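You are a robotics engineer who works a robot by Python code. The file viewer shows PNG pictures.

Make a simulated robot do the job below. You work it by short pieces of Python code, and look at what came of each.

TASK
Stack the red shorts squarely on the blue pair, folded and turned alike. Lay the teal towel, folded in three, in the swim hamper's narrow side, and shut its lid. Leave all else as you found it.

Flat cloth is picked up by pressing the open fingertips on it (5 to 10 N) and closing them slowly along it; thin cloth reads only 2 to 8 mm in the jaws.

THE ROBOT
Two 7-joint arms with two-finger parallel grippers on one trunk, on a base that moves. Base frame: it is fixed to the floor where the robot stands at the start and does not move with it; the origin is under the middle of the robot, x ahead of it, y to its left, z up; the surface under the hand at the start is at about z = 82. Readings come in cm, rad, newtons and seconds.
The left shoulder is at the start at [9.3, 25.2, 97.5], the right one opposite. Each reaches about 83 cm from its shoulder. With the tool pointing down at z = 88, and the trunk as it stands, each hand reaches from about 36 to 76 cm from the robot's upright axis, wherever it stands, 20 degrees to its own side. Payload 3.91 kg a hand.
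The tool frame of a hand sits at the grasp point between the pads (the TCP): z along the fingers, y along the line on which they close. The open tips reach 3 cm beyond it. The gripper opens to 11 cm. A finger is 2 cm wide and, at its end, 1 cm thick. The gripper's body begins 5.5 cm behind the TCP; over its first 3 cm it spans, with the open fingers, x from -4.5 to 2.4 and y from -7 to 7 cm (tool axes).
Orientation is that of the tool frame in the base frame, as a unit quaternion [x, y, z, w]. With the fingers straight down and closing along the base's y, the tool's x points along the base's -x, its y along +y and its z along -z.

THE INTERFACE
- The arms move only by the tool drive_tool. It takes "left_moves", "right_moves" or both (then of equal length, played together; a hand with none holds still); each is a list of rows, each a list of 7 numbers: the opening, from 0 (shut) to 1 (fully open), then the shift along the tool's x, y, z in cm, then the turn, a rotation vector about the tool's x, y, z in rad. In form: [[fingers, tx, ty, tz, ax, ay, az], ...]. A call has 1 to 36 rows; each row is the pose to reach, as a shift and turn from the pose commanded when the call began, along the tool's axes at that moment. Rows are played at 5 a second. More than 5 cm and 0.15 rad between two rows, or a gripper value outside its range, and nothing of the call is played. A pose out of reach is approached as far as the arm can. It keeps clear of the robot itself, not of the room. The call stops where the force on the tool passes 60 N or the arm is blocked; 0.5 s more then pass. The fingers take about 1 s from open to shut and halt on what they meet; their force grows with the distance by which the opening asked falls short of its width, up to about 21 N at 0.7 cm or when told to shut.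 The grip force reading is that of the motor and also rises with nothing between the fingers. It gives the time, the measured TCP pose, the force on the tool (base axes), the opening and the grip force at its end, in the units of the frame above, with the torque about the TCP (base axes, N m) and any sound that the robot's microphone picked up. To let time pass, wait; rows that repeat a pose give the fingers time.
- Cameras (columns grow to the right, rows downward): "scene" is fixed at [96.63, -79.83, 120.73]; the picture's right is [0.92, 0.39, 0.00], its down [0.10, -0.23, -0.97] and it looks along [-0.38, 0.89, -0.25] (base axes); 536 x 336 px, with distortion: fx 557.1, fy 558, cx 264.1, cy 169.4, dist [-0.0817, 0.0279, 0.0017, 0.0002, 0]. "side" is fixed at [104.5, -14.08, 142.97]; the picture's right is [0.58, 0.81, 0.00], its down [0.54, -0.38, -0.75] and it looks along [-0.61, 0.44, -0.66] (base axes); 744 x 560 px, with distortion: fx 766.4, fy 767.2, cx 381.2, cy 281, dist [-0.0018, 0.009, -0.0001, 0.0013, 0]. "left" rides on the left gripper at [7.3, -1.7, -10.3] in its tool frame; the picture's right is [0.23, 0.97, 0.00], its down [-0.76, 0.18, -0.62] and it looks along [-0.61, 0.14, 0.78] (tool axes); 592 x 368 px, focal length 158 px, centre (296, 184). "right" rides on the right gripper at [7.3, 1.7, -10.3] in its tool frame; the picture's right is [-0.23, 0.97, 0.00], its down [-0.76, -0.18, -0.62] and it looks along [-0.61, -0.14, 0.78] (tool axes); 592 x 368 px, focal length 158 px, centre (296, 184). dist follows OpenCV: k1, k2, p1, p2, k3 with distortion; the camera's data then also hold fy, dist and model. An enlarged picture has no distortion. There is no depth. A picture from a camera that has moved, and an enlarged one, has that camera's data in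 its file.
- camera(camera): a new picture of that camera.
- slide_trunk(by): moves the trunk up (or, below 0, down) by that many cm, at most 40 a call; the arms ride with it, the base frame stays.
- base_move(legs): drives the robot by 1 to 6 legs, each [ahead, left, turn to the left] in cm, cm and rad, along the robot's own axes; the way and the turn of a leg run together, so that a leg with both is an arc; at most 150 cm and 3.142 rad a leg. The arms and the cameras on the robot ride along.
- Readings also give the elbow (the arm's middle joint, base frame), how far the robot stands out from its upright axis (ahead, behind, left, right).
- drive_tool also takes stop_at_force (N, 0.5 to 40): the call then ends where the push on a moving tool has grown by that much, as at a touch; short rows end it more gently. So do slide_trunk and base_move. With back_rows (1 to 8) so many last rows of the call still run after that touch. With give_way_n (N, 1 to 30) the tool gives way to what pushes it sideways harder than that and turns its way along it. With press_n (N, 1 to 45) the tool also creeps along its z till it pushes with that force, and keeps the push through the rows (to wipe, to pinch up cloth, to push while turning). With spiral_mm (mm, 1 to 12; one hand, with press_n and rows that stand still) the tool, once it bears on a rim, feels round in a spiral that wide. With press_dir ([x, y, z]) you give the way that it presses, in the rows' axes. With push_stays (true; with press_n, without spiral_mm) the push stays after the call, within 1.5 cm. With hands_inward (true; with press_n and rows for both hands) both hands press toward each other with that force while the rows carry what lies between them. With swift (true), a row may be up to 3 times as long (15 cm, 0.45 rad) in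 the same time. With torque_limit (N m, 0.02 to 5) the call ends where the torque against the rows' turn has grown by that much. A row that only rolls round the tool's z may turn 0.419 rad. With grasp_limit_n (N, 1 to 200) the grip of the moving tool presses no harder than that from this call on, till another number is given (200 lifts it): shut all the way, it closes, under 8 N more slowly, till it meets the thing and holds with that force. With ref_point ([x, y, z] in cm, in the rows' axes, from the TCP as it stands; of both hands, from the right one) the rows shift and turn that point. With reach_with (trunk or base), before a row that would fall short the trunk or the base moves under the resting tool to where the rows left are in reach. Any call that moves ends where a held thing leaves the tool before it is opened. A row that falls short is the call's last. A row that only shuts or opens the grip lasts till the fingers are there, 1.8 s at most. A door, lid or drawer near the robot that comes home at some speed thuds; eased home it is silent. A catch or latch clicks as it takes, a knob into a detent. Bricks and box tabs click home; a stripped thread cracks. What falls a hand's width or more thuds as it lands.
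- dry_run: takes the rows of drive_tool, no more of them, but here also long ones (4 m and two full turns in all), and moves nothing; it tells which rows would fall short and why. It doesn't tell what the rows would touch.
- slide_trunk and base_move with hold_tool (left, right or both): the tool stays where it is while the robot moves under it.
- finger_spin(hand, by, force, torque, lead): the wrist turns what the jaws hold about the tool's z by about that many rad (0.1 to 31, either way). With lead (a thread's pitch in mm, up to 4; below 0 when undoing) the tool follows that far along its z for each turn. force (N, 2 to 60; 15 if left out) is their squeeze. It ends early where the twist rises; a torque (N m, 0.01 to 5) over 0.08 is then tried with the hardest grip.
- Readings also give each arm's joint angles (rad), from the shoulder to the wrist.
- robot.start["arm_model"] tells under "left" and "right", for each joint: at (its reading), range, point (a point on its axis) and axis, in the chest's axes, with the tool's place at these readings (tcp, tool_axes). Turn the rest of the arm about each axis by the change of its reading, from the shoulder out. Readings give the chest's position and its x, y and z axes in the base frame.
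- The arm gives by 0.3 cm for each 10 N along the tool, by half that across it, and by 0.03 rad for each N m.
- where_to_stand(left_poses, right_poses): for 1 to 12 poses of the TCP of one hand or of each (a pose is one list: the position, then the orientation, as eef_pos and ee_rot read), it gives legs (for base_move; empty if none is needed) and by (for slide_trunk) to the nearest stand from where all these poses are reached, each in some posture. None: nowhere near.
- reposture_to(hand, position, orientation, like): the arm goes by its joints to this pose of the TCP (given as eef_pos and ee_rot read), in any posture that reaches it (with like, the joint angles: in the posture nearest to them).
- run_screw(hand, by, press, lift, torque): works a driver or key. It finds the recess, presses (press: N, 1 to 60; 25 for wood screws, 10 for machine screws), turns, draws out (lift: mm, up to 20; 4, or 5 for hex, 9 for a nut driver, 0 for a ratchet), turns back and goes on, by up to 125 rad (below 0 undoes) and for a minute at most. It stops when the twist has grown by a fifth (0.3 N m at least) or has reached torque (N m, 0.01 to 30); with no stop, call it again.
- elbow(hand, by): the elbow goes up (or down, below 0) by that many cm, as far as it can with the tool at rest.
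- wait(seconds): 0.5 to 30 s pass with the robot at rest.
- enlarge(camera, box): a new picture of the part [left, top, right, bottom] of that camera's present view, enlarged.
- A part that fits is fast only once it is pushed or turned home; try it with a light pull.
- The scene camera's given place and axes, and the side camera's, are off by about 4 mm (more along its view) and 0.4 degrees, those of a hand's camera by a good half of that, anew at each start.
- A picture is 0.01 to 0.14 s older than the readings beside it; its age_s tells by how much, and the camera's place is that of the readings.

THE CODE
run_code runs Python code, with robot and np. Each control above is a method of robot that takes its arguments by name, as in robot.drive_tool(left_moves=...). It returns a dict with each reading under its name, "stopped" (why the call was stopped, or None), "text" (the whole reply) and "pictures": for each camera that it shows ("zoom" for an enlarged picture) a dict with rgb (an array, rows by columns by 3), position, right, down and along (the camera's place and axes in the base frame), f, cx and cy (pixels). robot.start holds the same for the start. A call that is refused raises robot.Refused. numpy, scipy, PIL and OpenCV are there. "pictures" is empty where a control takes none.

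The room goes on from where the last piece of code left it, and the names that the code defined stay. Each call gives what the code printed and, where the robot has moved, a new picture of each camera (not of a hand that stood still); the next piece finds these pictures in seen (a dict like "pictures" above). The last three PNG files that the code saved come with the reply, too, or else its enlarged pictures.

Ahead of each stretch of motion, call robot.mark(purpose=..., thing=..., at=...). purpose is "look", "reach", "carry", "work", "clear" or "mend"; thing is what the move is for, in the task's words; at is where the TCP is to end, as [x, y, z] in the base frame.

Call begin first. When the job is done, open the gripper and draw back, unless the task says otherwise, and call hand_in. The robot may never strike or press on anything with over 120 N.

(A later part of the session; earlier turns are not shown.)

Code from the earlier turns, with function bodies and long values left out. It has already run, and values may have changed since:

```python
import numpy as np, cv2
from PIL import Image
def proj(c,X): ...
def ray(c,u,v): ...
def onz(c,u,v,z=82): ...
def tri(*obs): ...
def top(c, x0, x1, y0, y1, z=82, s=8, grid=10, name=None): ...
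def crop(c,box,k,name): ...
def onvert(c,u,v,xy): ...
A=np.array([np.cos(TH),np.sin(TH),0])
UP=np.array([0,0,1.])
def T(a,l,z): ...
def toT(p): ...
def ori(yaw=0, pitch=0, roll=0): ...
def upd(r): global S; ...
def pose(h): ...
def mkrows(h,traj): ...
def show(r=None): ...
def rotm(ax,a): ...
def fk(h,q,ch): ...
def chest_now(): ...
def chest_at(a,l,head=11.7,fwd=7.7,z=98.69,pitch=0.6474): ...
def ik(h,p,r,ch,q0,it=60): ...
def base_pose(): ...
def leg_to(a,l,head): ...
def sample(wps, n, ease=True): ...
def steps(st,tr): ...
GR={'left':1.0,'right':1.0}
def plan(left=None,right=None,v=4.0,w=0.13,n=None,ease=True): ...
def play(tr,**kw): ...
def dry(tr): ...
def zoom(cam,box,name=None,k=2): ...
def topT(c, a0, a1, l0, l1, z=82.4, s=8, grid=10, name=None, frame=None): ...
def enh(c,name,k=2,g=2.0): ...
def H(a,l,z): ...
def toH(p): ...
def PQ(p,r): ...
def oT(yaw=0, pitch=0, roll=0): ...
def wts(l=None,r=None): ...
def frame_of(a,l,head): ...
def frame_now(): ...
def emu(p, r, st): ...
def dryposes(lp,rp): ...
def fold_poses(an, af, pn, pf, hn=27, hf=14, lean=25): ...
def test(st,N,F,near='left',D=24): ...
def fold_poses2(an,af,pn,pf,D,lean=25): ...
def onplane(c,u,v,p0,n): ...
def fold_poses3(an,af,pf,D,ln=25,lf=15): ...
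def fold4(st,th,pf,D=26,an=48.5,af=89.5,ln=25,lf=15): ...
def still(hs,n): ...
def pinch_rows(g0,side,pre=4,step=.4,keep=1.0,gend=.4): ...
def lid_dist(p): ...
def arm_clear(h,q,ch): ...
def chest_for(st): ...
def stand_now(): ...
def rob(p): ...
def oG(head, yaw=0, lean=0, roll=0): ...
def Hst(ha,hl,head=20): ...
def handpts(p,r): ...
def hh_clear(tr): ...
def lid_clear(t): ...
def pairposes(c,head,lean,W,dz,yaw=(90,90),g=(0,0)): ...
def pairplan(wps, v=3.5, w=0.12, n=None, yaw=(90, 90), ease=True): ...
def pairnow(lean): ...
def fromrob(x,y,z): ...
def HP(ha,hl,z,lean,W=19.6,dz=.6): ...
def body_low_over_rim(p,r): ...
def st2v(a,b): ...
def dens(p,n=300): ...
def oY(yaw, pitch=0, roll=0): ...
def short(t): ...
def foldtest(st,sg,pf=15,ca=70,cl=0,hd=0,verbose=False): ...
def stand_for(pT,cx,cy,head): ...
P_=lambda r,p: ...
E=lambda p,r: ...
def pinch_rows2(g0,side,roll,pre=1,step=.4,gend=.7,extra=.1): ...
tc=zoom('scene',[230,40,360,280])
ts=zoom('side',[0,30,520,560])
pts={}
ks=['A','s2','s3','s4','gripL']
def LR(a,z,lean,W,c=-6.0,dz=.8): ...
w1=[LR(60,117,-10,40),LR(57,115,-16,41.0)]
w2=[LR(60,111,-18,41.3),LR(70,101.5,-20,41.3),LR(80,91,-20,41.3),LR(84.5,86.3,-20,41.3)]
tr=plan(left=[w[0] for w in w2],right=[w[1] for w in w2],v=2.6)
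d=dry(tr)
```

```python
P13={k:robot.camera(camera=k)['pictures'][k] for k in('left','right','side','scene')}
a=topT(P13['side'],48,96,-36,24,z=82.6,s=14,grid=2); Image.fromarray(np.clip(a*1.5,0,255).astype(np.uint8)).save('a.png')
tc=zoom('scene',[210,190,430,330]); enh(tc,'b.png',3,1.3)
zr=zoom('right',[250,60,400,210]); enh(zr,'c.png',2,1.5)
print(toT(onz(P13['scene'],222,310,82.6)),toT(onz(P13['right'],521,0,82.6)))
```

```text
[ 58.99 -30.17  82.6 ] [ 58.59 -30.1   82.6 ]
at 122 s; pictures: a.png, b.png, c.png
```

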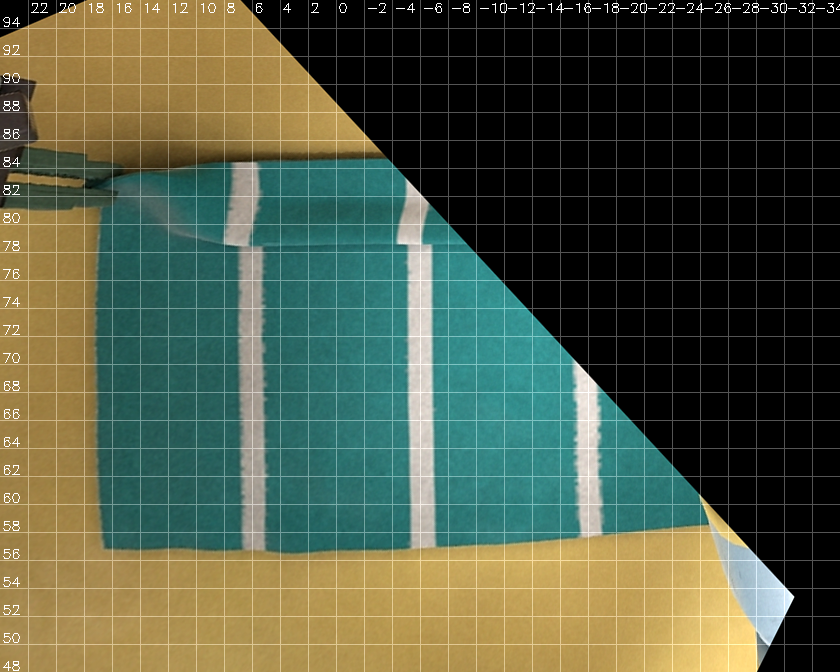

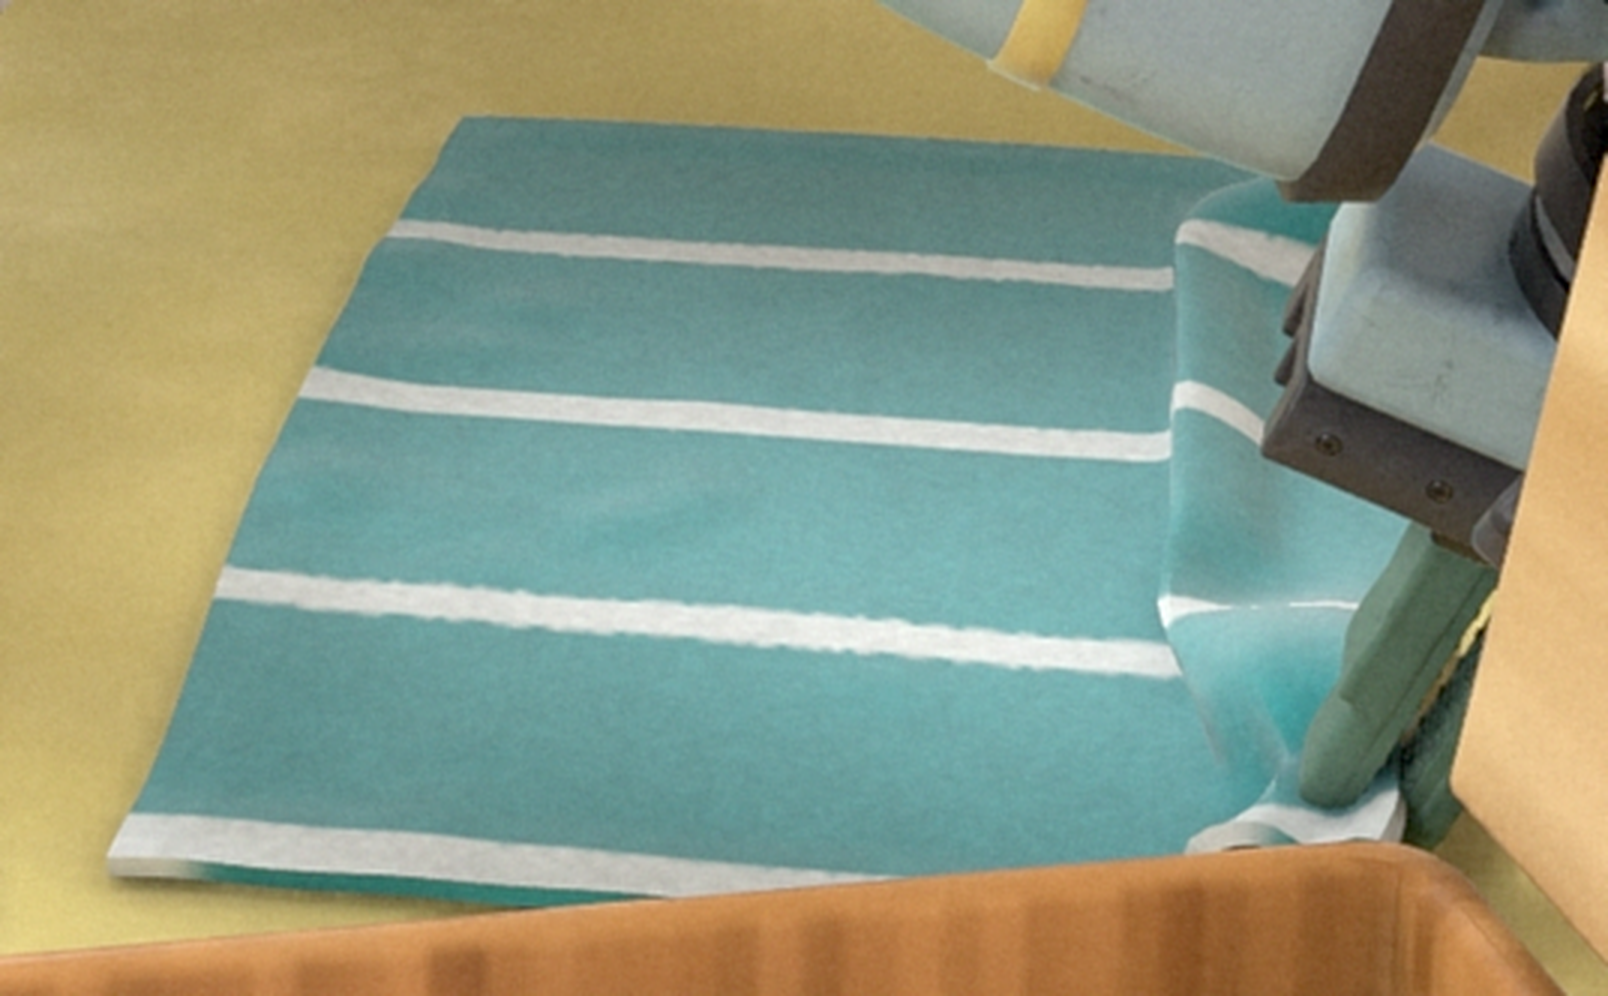

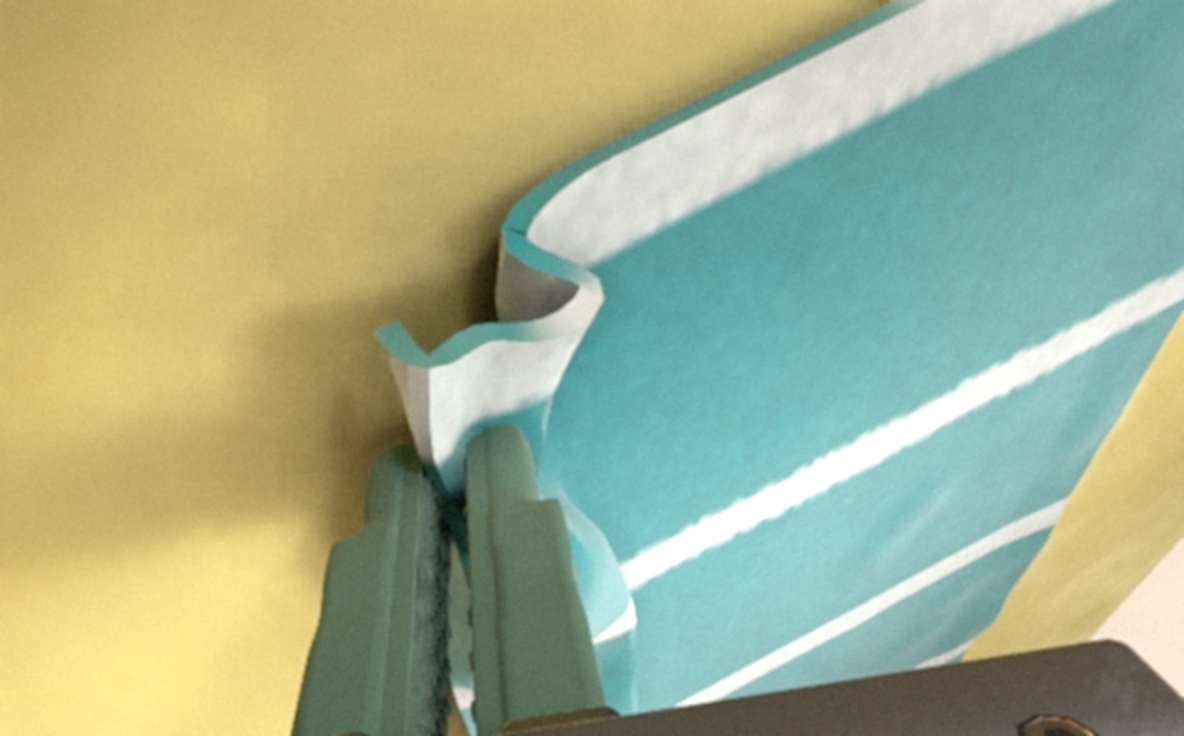

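```python
tr=plan(left=[(T(86.3,15.25,86.0),P_(oG(0,90,-8),-8),0)],right=[(T(87.8,-27.7,86.8),P_(oG(0,90,-8),18),0)],v=1.2,w=.06)
d=dry(tr); print(len(tr['left']),d,lid_clear(tr['right']))
if d.startswith('every'):
    r=play(tr)
    a=topT(robot.camera(camera='side')['pictures']['side'],48,96,-36,24,z=82.6,s=14,grid=2); Image.fromarray(np.clip(a*1.5,0,255).astype(np.uint8)).save('a.png')
    tc=zoom('scene',[210,190,430,330]); enh(tc,'b.png',2,1.3)
```

```text
5 every row is in reach 7.8113529151456795
t 123.1 stopped None base [23.83, 9.14, 0.195] chest [27.33, 9.81, 118.04]
  left [81.39, 32.4, 86.07] T [86.27 15.22 86.07] F [-0.4, -0.2, 0.3] gap 0.63 gf 4.4 q [1.799, 0.237, -1.665, 0.873, -1.41, 1.386, -0.948] elb [55.1, 46.1, 111.31]
  right [91.61, -9.28, 86.85] T [ 87.82 -27.66  86.85] F [-0.3, 0.5, 0.0] gap 0.62 gf 3.4 q [1.796, 0.515, -1.656, 0.679, 1.937, -1.433, -1.457] elb [66.1, -22.21, 111.58]
   err left [-0.02 -0.03  0.07] 0.008
   err right [0.02 0.04 0.05] 0.009
at 123 s; pictures: scene, right, left, side, a.png, b.png
```

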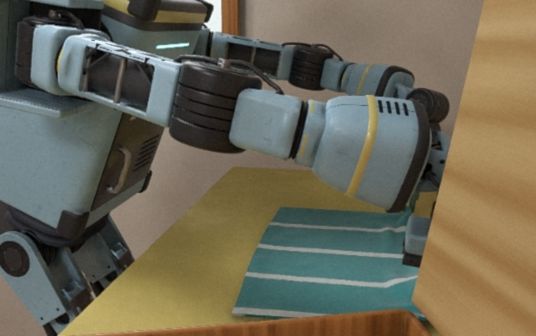

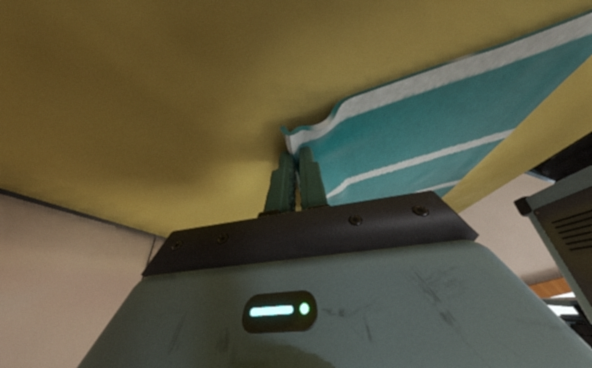

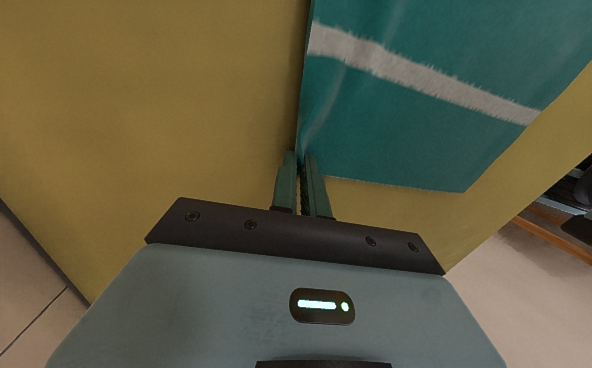

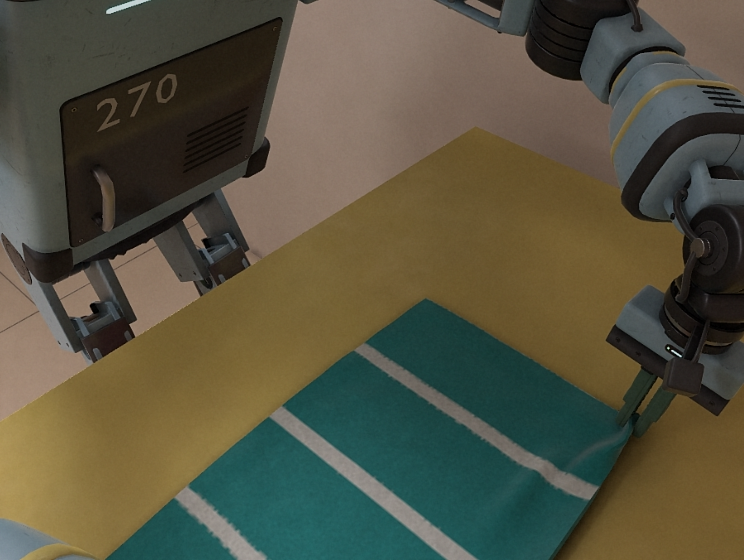

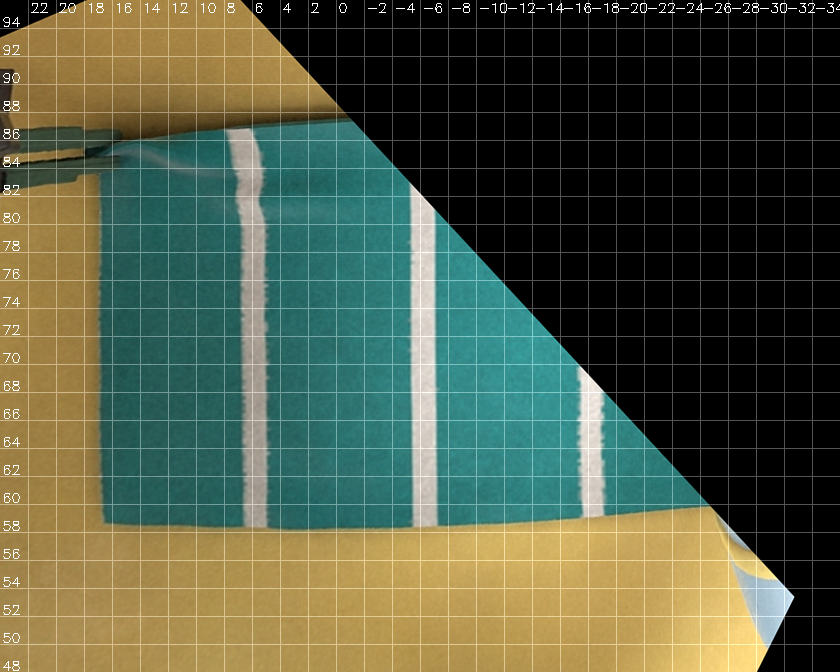

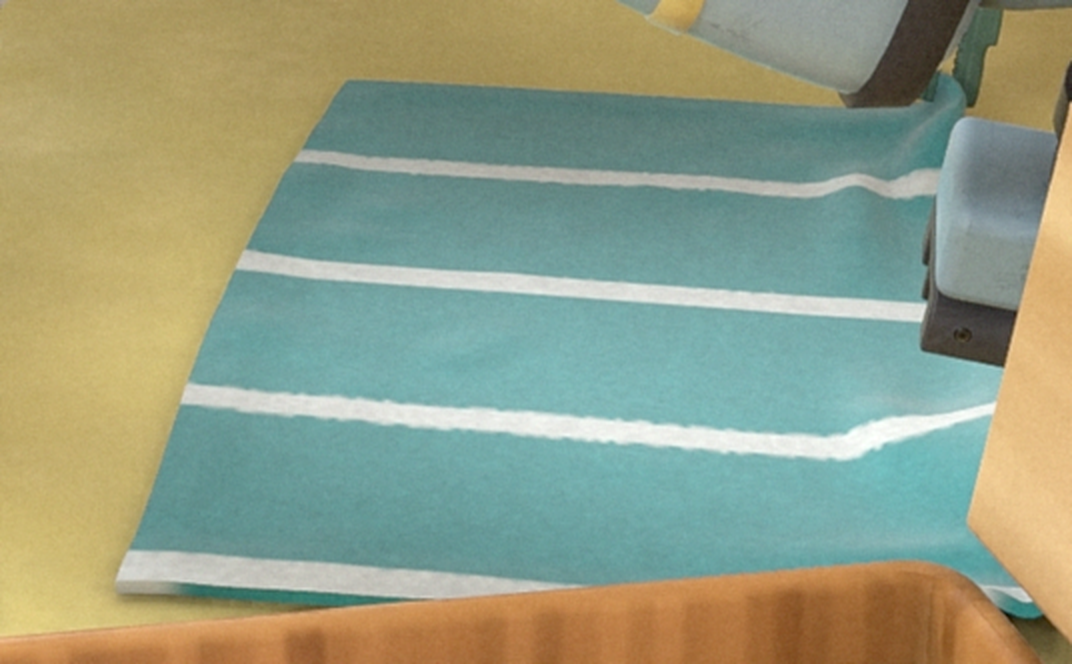

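```python
def foldposes(a,edge,crease,pf,lean=20,ins=5.2,g0=4.0,z0=85.3):
    sg=np.sign(edge-crease); r_=abs(edge-crease)-ins
    return [(T(a,edge-sg*(ins-g0/2),92),oT(0,pf,0)),(T(a,edge-sg*(ins-g0/2),z0-.3),oT(0,pf,0)),(T(a,crease,z0+r_-.7),oT(0,pf,sg*8)),(T(a,crease-sg*(r_+1),z0+1.3),oT(0,pf,sg*lean)),(T(a,crease-sg*(r_+1),z0+9),oT(0,pf,sg*lean/2))]
def ft(st,edge,crease,af,an,pf=15,lean=20):
    t=dryposes([emu(p,r,st) for p,r in foldposes(af,edge,crease,pf,lean)],[emu(p,r,st) for p,r in foldposes(an,edge,crease,0,lean)])
    return 'ok' if t.startswith('every') else ' '.join(f'{a[0]}{b.replace(" ","")}:{d}' for a,b,c_,d in short(t))
for hd in(-20,-32):
  for a_ in (26,29):
    print(hd,a_,'L',{l_:ft((a_,l_,hd),16.8,2.0,86,61.3) for l_ in (5,9,13,17,21)})
    print(hd,a_,'R',{l_:ft((a_,l_,hd),-29.8,-14,87.3,63) for l_ in (-3,1,5,9,13)})
```

```text
-20 26 L {5: 'r1,2:3.4', 9: 'ok', 13: 'l4,5:2.3', 17: 'l4,5:5.7', 21: 'l4,5:9.1'}
-20 26 R {-3: 'r4:1.2', 1: 'l1,2:5.0', 5: 'l1,2,3:11.5', 9: 'l1,2,3:16.7', 13: 'l1,2,3:21.2'}
-20 29 L {5: 'r1,2:1.2', 9: 'ok', 13: 'l4:1.0', 17: 'l4,5:4.2', 21: 'l4,5:7.6'}
-20 29 R {-3: 'ok', 1: 'l1,2:1.2', 5: 'l1,2,3:8.8', 9: 'l1,2,3:14.5', 13: 'l1,2,3:19.5'}
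-32 26 L {5: 'r1,2,3:9.8', 9: 'r1,2,3:6.2', 13: 'r1,2:2.3', 17: 'ok', 21: 'l4,5:2.9'}
-32 26 R {-3: 'r4,5:8.0', 1: 'r4,5:3.6', 5: 'l2:1.2', 9: 'l1,2:6.8', 13: 'l1,2,3:11.6'}
-32 29 L {5: 'r1,2,3:8.6', 9: 'r1,2:5.0', 13: 'ok', 17: 'ok', 21: 'l4:1.4'}
-32 29 R {-3: 'r4,5:7.1', 1: 'r4,5:2.4', 5: 'ok', 9: 'l1,2:3.0', 13: 'l1,2,3:9.8'}
at 123 s; pictures: scene, side
```

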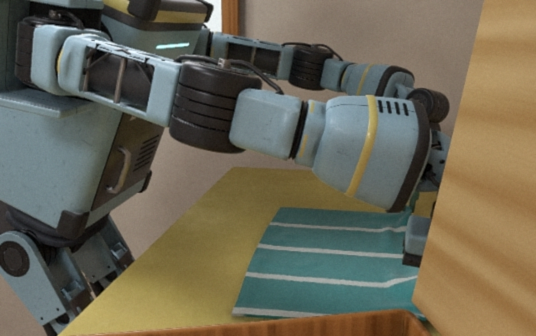

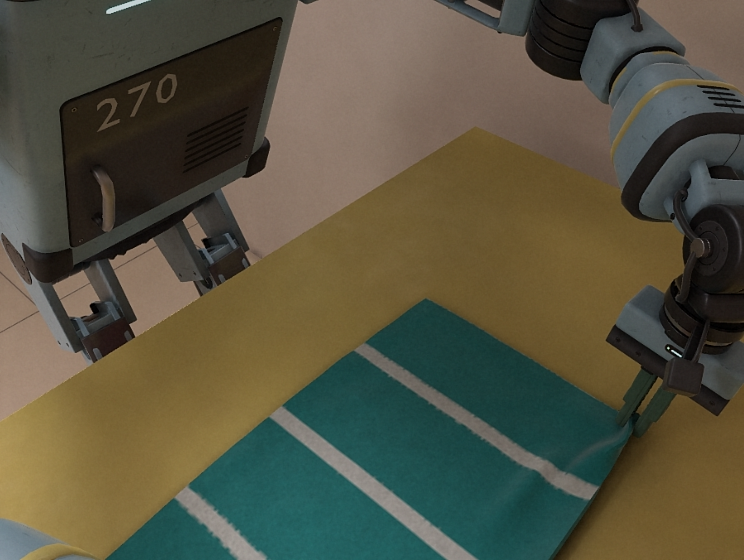

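```python
robot.mark(purpose='clear',thing='teal towel',at=[float(x) for x in T(84,-20,97)])
pl,rl=pose('left'); pr,rr=pose('right'); g=4.0/11
tr={'left':[(pl+UP*.1,rl,.15),(pl+UP*.3,rl,.24),(pl+UP*.8,rl,.32)],'right':[(pr+UP*.1,rr,.15),(pr+UP*.3,rr,.24),(pr+UP*.8,rr,.32)]}
tr['left']+=sample([(pl+UP*.8,rl,.32),(T(86.3,15.5,90),oY(85,-5,-4),g),(T(84,18,96),oY(68,0),g)],6)
tr['right']+=sample([(pr+UP*.8,rr,.32),(T(87.5,-27.7,91),oY(86,14,-4),g),(T(82,-24,98),oY(72,8),g)],6)
d=dry(tr); print(d)
if d.startswith('every'):
    r=play(tr)
    P14={k:robot.camera(camera=k)['pictures'][k] for k in('left','right','side','scene')}
    a=topT(P14['side'],52,96,-36,22,z=82.6,s=12,grid=2); b=topT(P14['right'],52,96,-36,22,z=82.6,s=12,grid=2); Image.fromarray(np.clip(np.hstack([a,b])*1.5,0,255).astype(np.uint8)).save('a.png')
```

```text
every row is in reach
t 125.5 stopped None base [23.83, 9.14, 0.195] chest [27.34, 9.81, 118.0]
  left [78.56, 34.64, 95.93] T [83.95 17.99 95.93] F [0.1, 0.6, 0.1] gap 3.86 gf 0.0 q [2.023, 0.421, -1.724, 1.314, -1.494, 1.452, -1.061] elb [53.1, 51.71, 118.29]
  right [85.17, -6.91, 98.02] T [ 82.   -24.04  98.02] F [0.0, 0.1, 0.1] gap 3.84 gf 0.0 q [2.079, 0.805, -1.742, 1.496, 1.724, -1.367, -0.59] elb [63.01, -31.1, 119.3]
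   err left [-0.04 -0.02 -0.07] 0.003
   err right [ 0.01 -0.04  0.02] 0.005
at 125 s; pictures: scene, right, left, side, a.png
```

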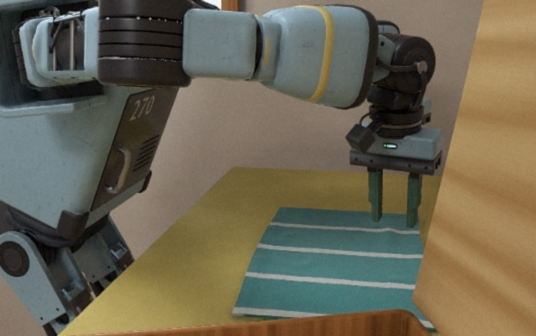

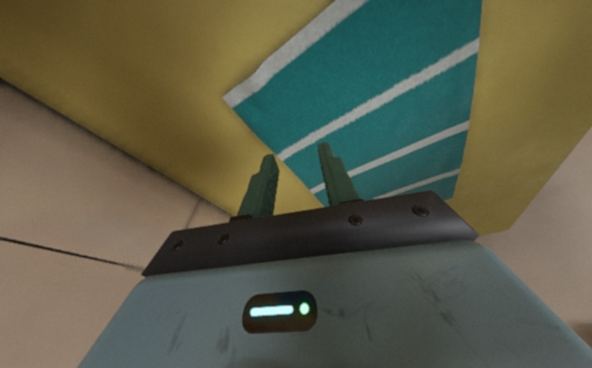

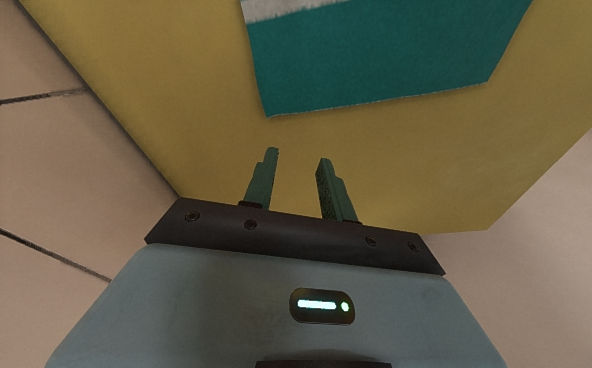

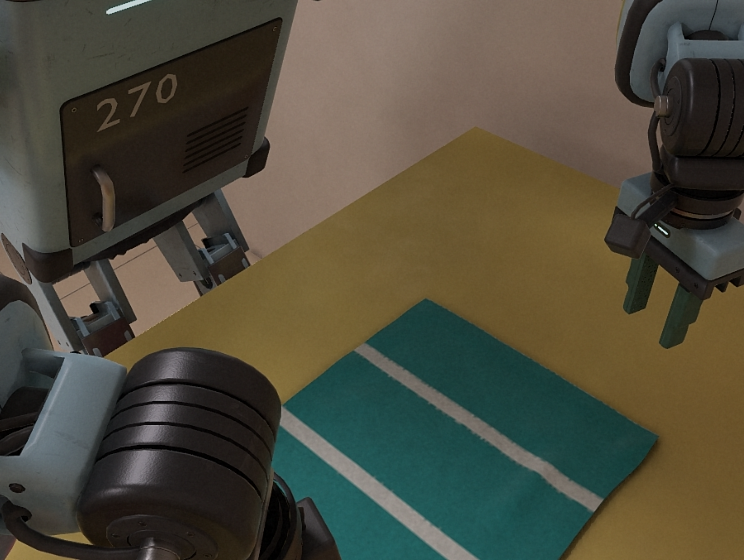

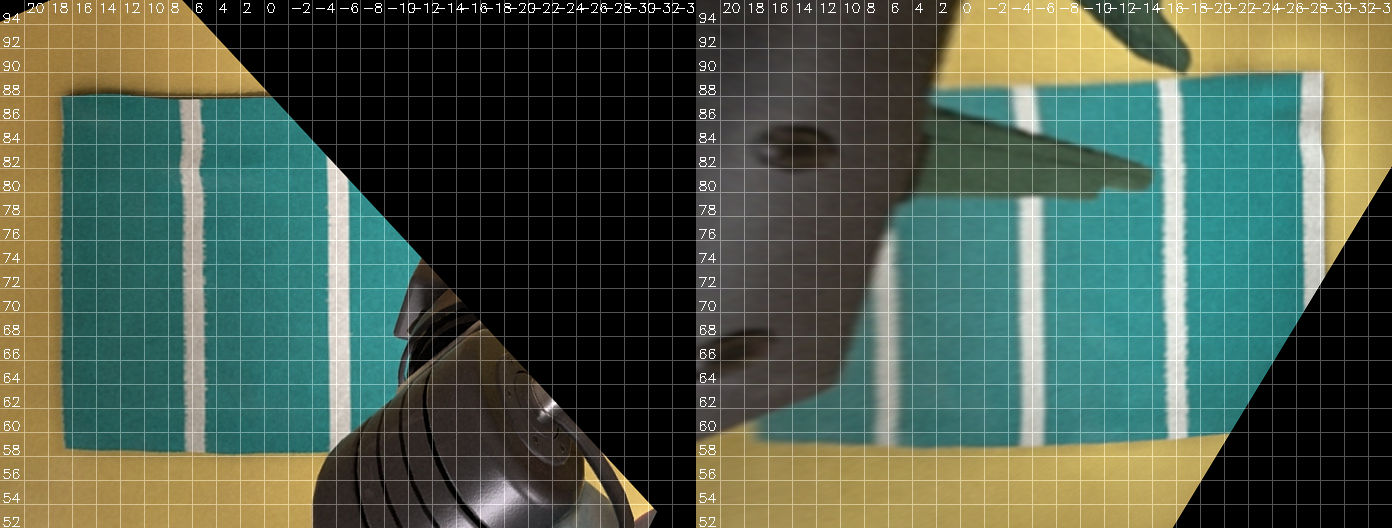

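```python
ST=(28.5,11.5,-25); print(ft(ST,16.7,1.7,85.4,61.3))
FL=foldposes(85.4,16.7,1.7,15); NL=foldposes(61.3,16.7,1.7,0)
pL,rL=emu(*FL[0],ST); pR,rR=emu(*NL[0],ST); print(toT(pL),toT(pR))
tr=plan(left=[(pL,rL,g)],right=[(T(66,-3,96),oY(48,3),g),(pR,rR,g)])
d=dry(tr); print(len(tr['left']),d,min(hh_clear(tr)))
if d.startswith('every') and min(hh_clear(tr))>9:
    robot.mark(purpose='reach',thing='teal towel',at=[float(x) for x in FL[1][0]])
    r=play(tr)
    r=upd(robot.base_move(legs=[leg_to(ST[0],ST[1],11.7+ST[2])])); show(r); print(stand_now())
    P15={k:robot.camera(camera=k)['pictures'][k] for k in('left','right','side','scene')}
    a=topT(P15['left'],76,94,4,22,z=82.3,s=25,grid=2); b=topT(P15['right'],54,72,4,22,z=82.8,s=25,grid=2); Image.fromarray(np.clip(np.hstack([a,b])*1.5,0,255).astype(np.uint8)).save('a.png')
```

```text
ok
[76.15 29.51 92.  ] [54.21 19.53 92.  ]
17 every row is in reach 9.9
t 129.4 stopped None base [23.83, 9.15, 0.193] chest [27.3, 9.81, 118.21]
  left [68.61, 44.38, 92.11] T [76.18 29.54 92.11] F [-0.7, 0.4, -0.3] gap 3.86 gf 0.1 q [2.046, 0.85, -1.88, 1.923, -1.885, 1.312, -1.566] elb [43.29, 62.3, 118.3]
  right [49.07, 30.12, 92.22] T [54.16 19.54 92.22] F [-0.1, -0.1, -0.3] gap 3.84 gf 0.0 q [1.983, -0.265, -1.765, 1.667, 1.566, -1.372, 1.499] elb [62.48, 2.9, 117.29]
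   err left [0.03 0.04 0.11] 0.003
   err right [-0.06  0.01  0.22] 0.005
t 132.1 stopped None base [25.48, 16.9, -0.236] chest [28.9, 16.21, 118.14]
  left [80.91, 30.42, 92.12] T [85.4  13.38 92.12] F [-0.4, 1.0, 0.1] gap 3.86 gf 0.1 q [2.061, 0.846, -1.899, 1.922, -1.878, 1.304, -1.562] elb [65.4, 57.21, 118.61]
  right [57.2, 25.56, 92.28] T [61.19 13.43 92.28] F [0.2, 0.1, 0.3] gap 3.84 gf 0.0 q [1.808, -0.241, -1.635, 1.67, 1.41, -1.557, 1.485] elb [57.69, -5.41, 112.01]
(np.float64(28.38), np.float64(11.38), np.float64(-25.221803965087425))
at 132 s; pictures: scene, right, left, side, a.png
```

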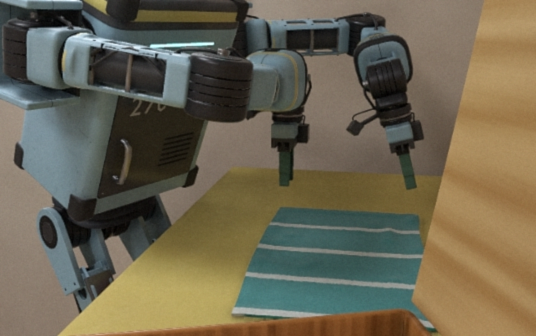

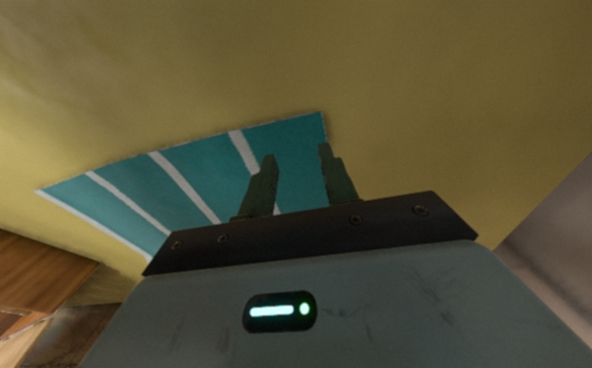

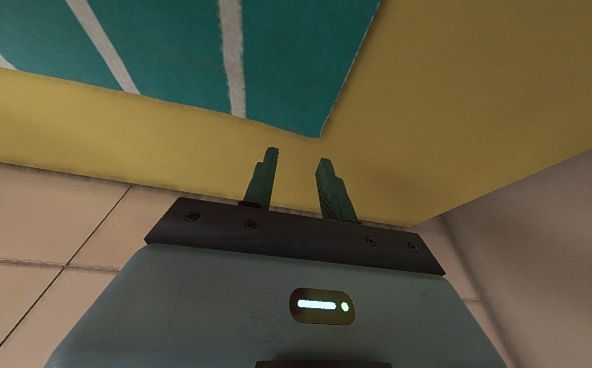

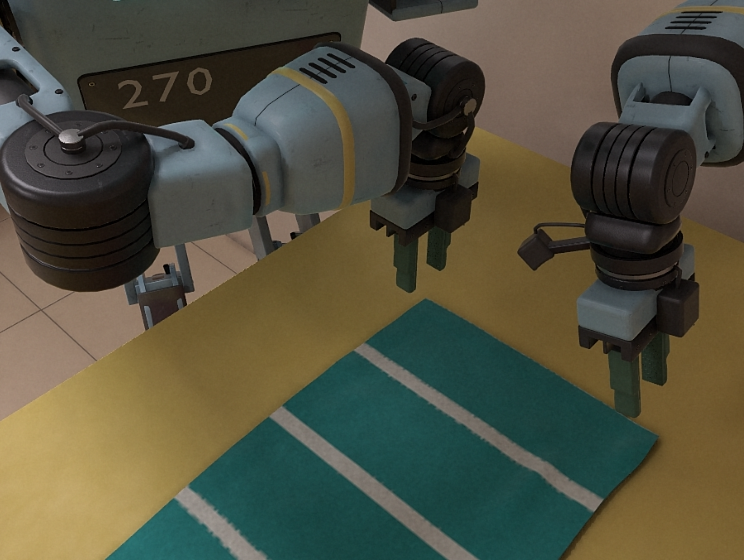

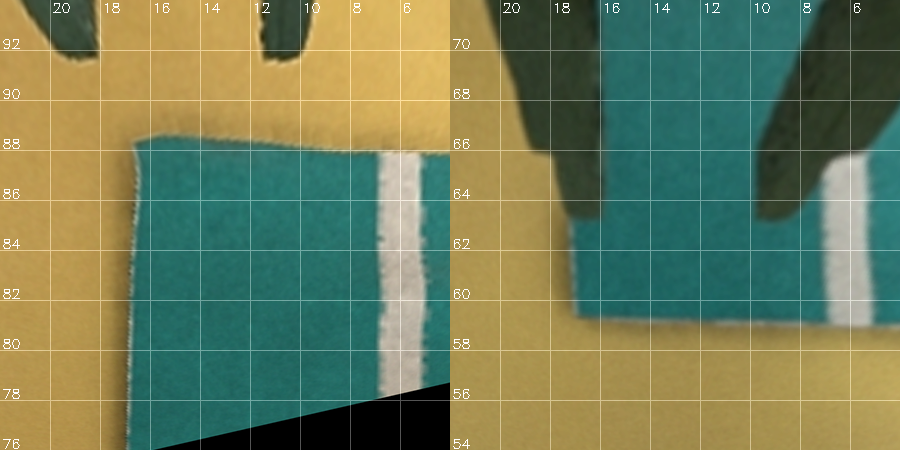

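```python
tr=plan(left=[(T(85.2,13.4,85.7),oT(0,15),g)],right=[(T(61.7,13.85,86.3),oT(0,0),g)],v=2.0)
d=dry(tr); print(d)
if d.startswith('every'):
    r=play(tr)
    r=upd(robot.drive_tool(left_moves=pinch_rows(4.0,-1,pre=5,gend=.7)[:-1],right_moves=pinch_rows(4.0,-1,pre=5,gend=.7)[:-1],press_n=7)); show(r); GR['left']=GR['right']=0
    zl=zoom('left',[200,60,420,220]); enh(zl,'a.png',1,1.5); zr=zoom('right',[200,60,420,220]); enh(zr,'b.png',1,1.5)
```

```text
every row is in reach
t 133.3 stopped None base [25.5, 16.92, -0.236] chest [28.98, 16.29, 118.15]
  left [80.78, 30.41, 85.65] T [85.27 13.4  85.65] F [-0.2, 0.8, 0.2] gap 3.86 gf 0.0 q [1.936, 0.812, -1.936, 1.864, -1.997, 1.21, -1.52] elb [66.01, 56.21, 115.41]
  right [57.73, 26.08, 86.28] T [61.82 13.83 86.28] F [0.0, 0.0, 0.0] gap 3.84 gf 0.0 q [1.712, -0.258, -1.735, 1.585, 1.318, -1.478, 1.435] elb [56.99, -4.58, 108.79]
   err left [ 0.07  0.01 -0.05] 0.006
   err right [ 0.12  0.01 -0.02] 0.004
t 141.3 stopped None base [25.5, 16.92, -0.236] chest [28.9, 16.3, 118.16]
  left [81.35, 28.83, 84.98] T [85.51 11.73 84.98] F [-1.3, 2.4, 7.7] gap 0.64 gf 5.4 q [1.911, 0.763, -1.923, 1.817, -2.002, 1.201, -1.513] elb [66.69, 54.8, 114.8]
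  right [57.89, 24.59, 85.69] T [61.67 12.34 85.69] F [0.2, 2.1, 6.8] gap 0.69 gf 4.7 q [1.703, -0.211, -1.744, 1.623, 1.302, -1.466, 1.428] elb [57.0, -6.2, 108.4]
at 141 s; pictures: scene, right, left, side, a.png, b.png
```

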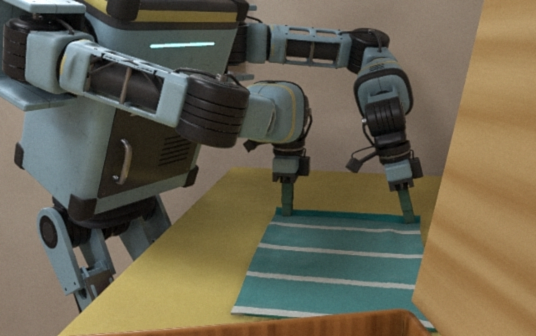

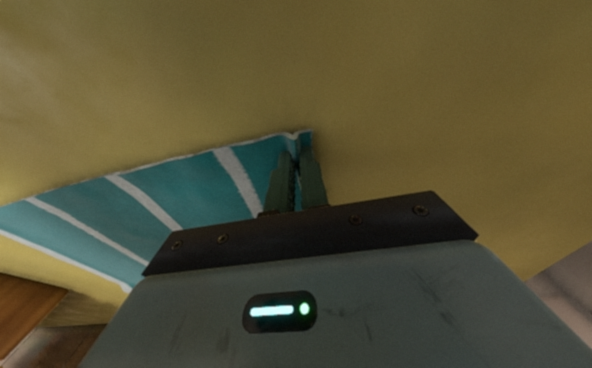

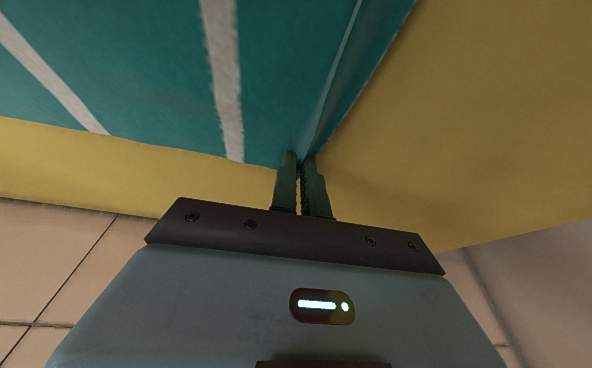

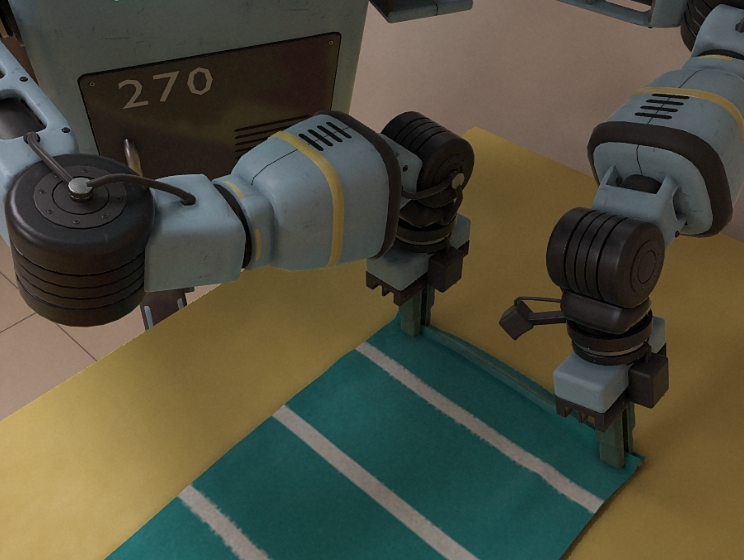

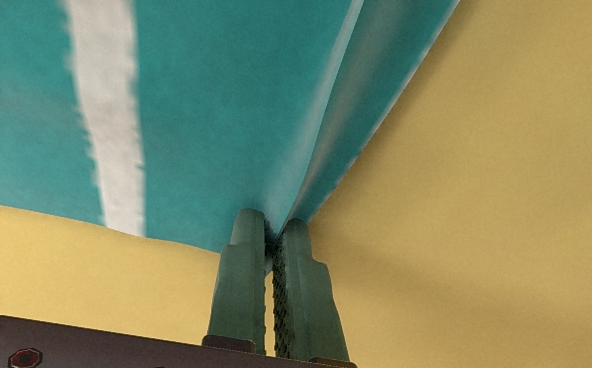

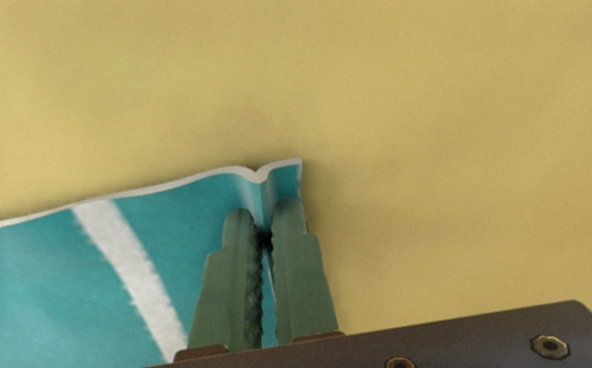

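```python
robot.mark(purpose='work',thing='teal towel',at=[float(x) for x in T(85.5,-8.9,86.2)])
def arc(a,l0,l1,z0,pf,lean,h=8.3,zend=1.3):
    sg=np.sign(l0-l1); c=(l0+l1)/2; r_=abs(l0-l1)/2; out=[]
    for f,hh,ro in((.72,.62*h,.15),(0,h,.45),(-.72,.66*h,.8),(-1,zend,1)):
        rr=oT(0,pf,sg*lean*ro); tip=T(a+3*np.sin(np.radians(pf)),c+sg*r_*f,z0-3*np.cos(np.radians(pf))+hh)
        out.append((tip-rr.apply([0,0,3]),rr,0))
    return out
tr=plan(left=arc(85.5,11.73,-7.9,85.2,15,20),right=arc(61.7,12.34,-7.6,85.9,0,20),v=2.2)
d=dry(tr); print(len(tr['left']),d)
if d.startswith('every'):
    r=play(tr)
    P16={k:robot.camera(camera=k)['pictures'][k] for k in('left','right','side','scene')}
    tc=zoom('scene',[210,190,430,330]); enh(tc,'b.png',2,1.3)
    zr=zoom('right',[150,60,450,215]); enh(zr,'c.png',2,1.5)
```

```text
17 every row is in reach
t 145.3 stopped None base [25.5, 16.92, -0.236] chest [28.97, 16.28, 118.14]
  left [85.54, 8.61, 85.99] T [85.51 -8.92 85.99] F [0.6, 0.8, 0.6] gap 0.43 gf 21.2 q [1.843, -0.112, -1.899, 0.775, -1.768, 1.543, -1.808] elb [66.61, 26.5, 112.18]
  right [62.2, 3.91, 86.83] T [61.7  -8.78 86.83] F [0.4, 0.3, 0.5] gap 0.62 gf 3.0 q [1.606, 0.541, -1.536, 1.944, 1.421, -1.269, 0.932] elb [48.89, -29.3, 106.7]
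   err left [ 0.01 -0.02 -0.34] 0.006
   err right [ 0.03 -0.16 -0.19] 0.014
at 145 s; pictures: scene, right, left, side, b.png, c.png
```

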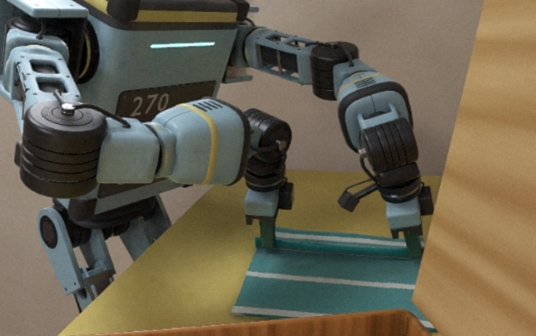

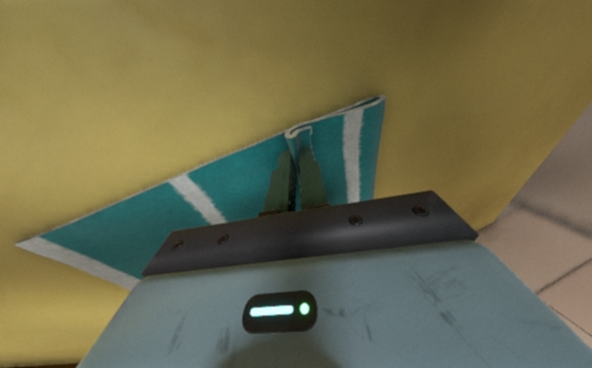

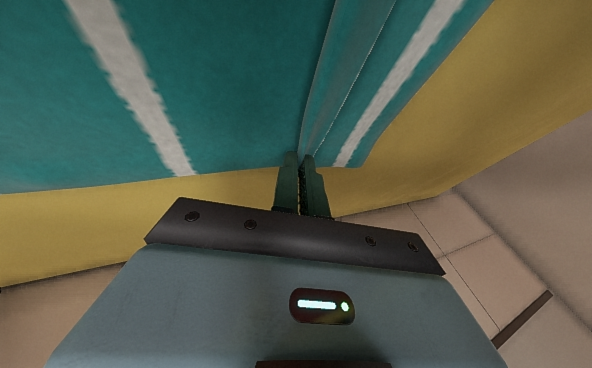

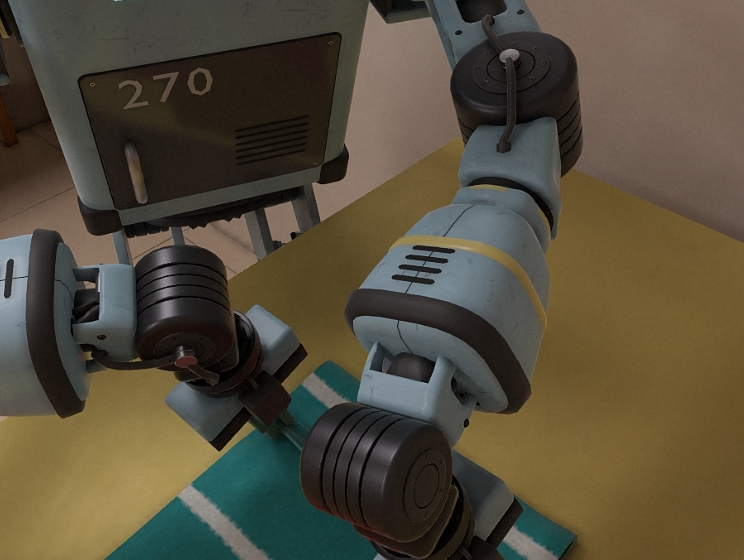

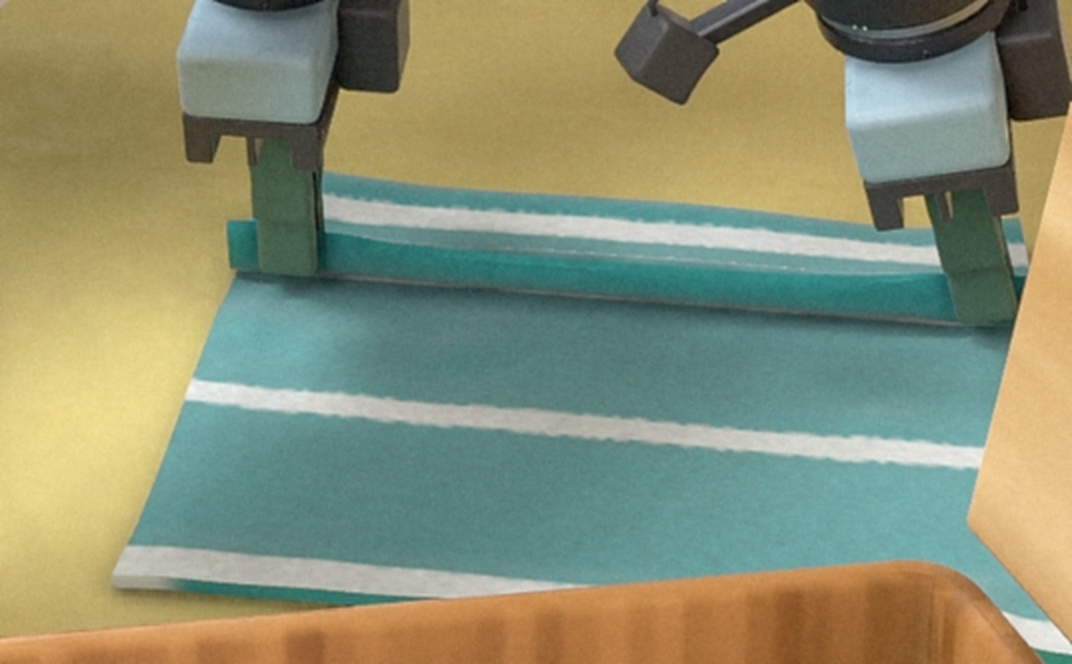

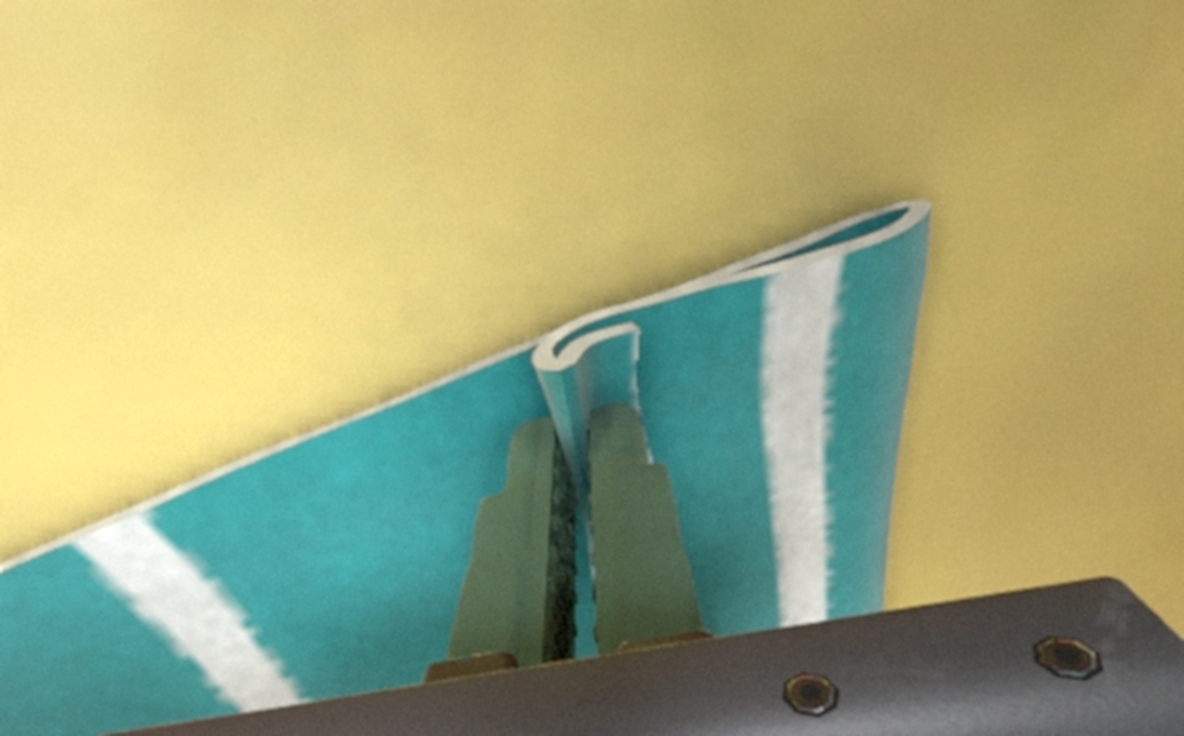

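```python
robot.mark(purpose='clear',thing='teal towel',at=[float(x) for x in T(84,-12,95)])
pl,rl=pose('left'); pr,rr=pose('right'); g=4.0/11
tr={'left':[(pl+UP*.25,rl,.15),(pl+UP*.6,rl,.25),(pl+UP*1.2,rl,.34)],'right':[(pr+UP*.25,rr,.15),(pr+UP*.6,rr,.25),(pr+UP*1.2,rr,.34)]}
ST2=(28.5,0,-25); print(ft(ST2,-30.3,-14.4,87.2,63,pf=20))
FR=foldposes(87.2,-30.3,-14.4,20); NR=foldposes(63,-30.3,-14.4,0)
pL,rL=emu(FR[0][0]+UP*1,FR[0][1],ST2); pR,rR=emu(NR[0][0]+UP*1,NR[0][1],ST2); print(toT(pL),toT(pR))
tr['left']+=sample([(pl+UP*1.2,rl,.34),(T(85.7,-10.5,91),oT(0,16,13),g),(pL,rL,g)],7)
tr['right']+=sample([(pr+UP*1.2,rr,.34),(T(62,-10.4,91.5),oT(0,0,13),g),(pR,rR,g)],7)
d=dry(tr); print(d)
if d.startswith('every'):
    r=play(tr)
    P17={k:robot.camera(camera=k)['pictures'][k] for k in('left','right','side','scene')}
    a=topT(P17['left'],54,96,-36,8,z=82.6,s=14,grid=2); b=topT(P17['right'],54,96,-36,8,z=83,s=14,grid=2); Image.fromarray(np.clip(np.hstack([a,b])*1.5,0,255).astype(np.uint8)).save('a.png')
    tc=zoom('scene',[210,190,430,330]); enh(tc,'b.png',2,1.3)
```

```text
ok
[ 87.   -15.93  93.  ] [ 62.8  -15.84  93.  ]
every row is in reach
t 147.8 stopped None base [25.5, 16.92, -0.236] chest [28.99, 16.26, 118.11]
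  left [88.49, 2.1, 92.95] T [ 87.08 -15.89  92.95] F [-0.2, 0.9, 0.3] gap 4.09 gf 0.0 q [1.946, -0.072, -1.78, 0.867, -1.806, 1.335, -1.698] elb [67.5, 27.51, 115.8]
  right [64.7, -2.81, 93.03] T [ 62.79 -15.87  93.03] F [0.1, 0.1, -0.1] gap 4.07 gf 0.1 q [1.826, 0.555, -1.566, 1.965, 1.431, -1.548, 0.976] elb [50.19, -30.1, 112.98]
   err left [ 0.07  0.06 -0.05] 0.006
   err right [-0.   -0.04  0.03] 0.006
at 148 s; pictures: scene, right, left, side, a.png, b.png
```

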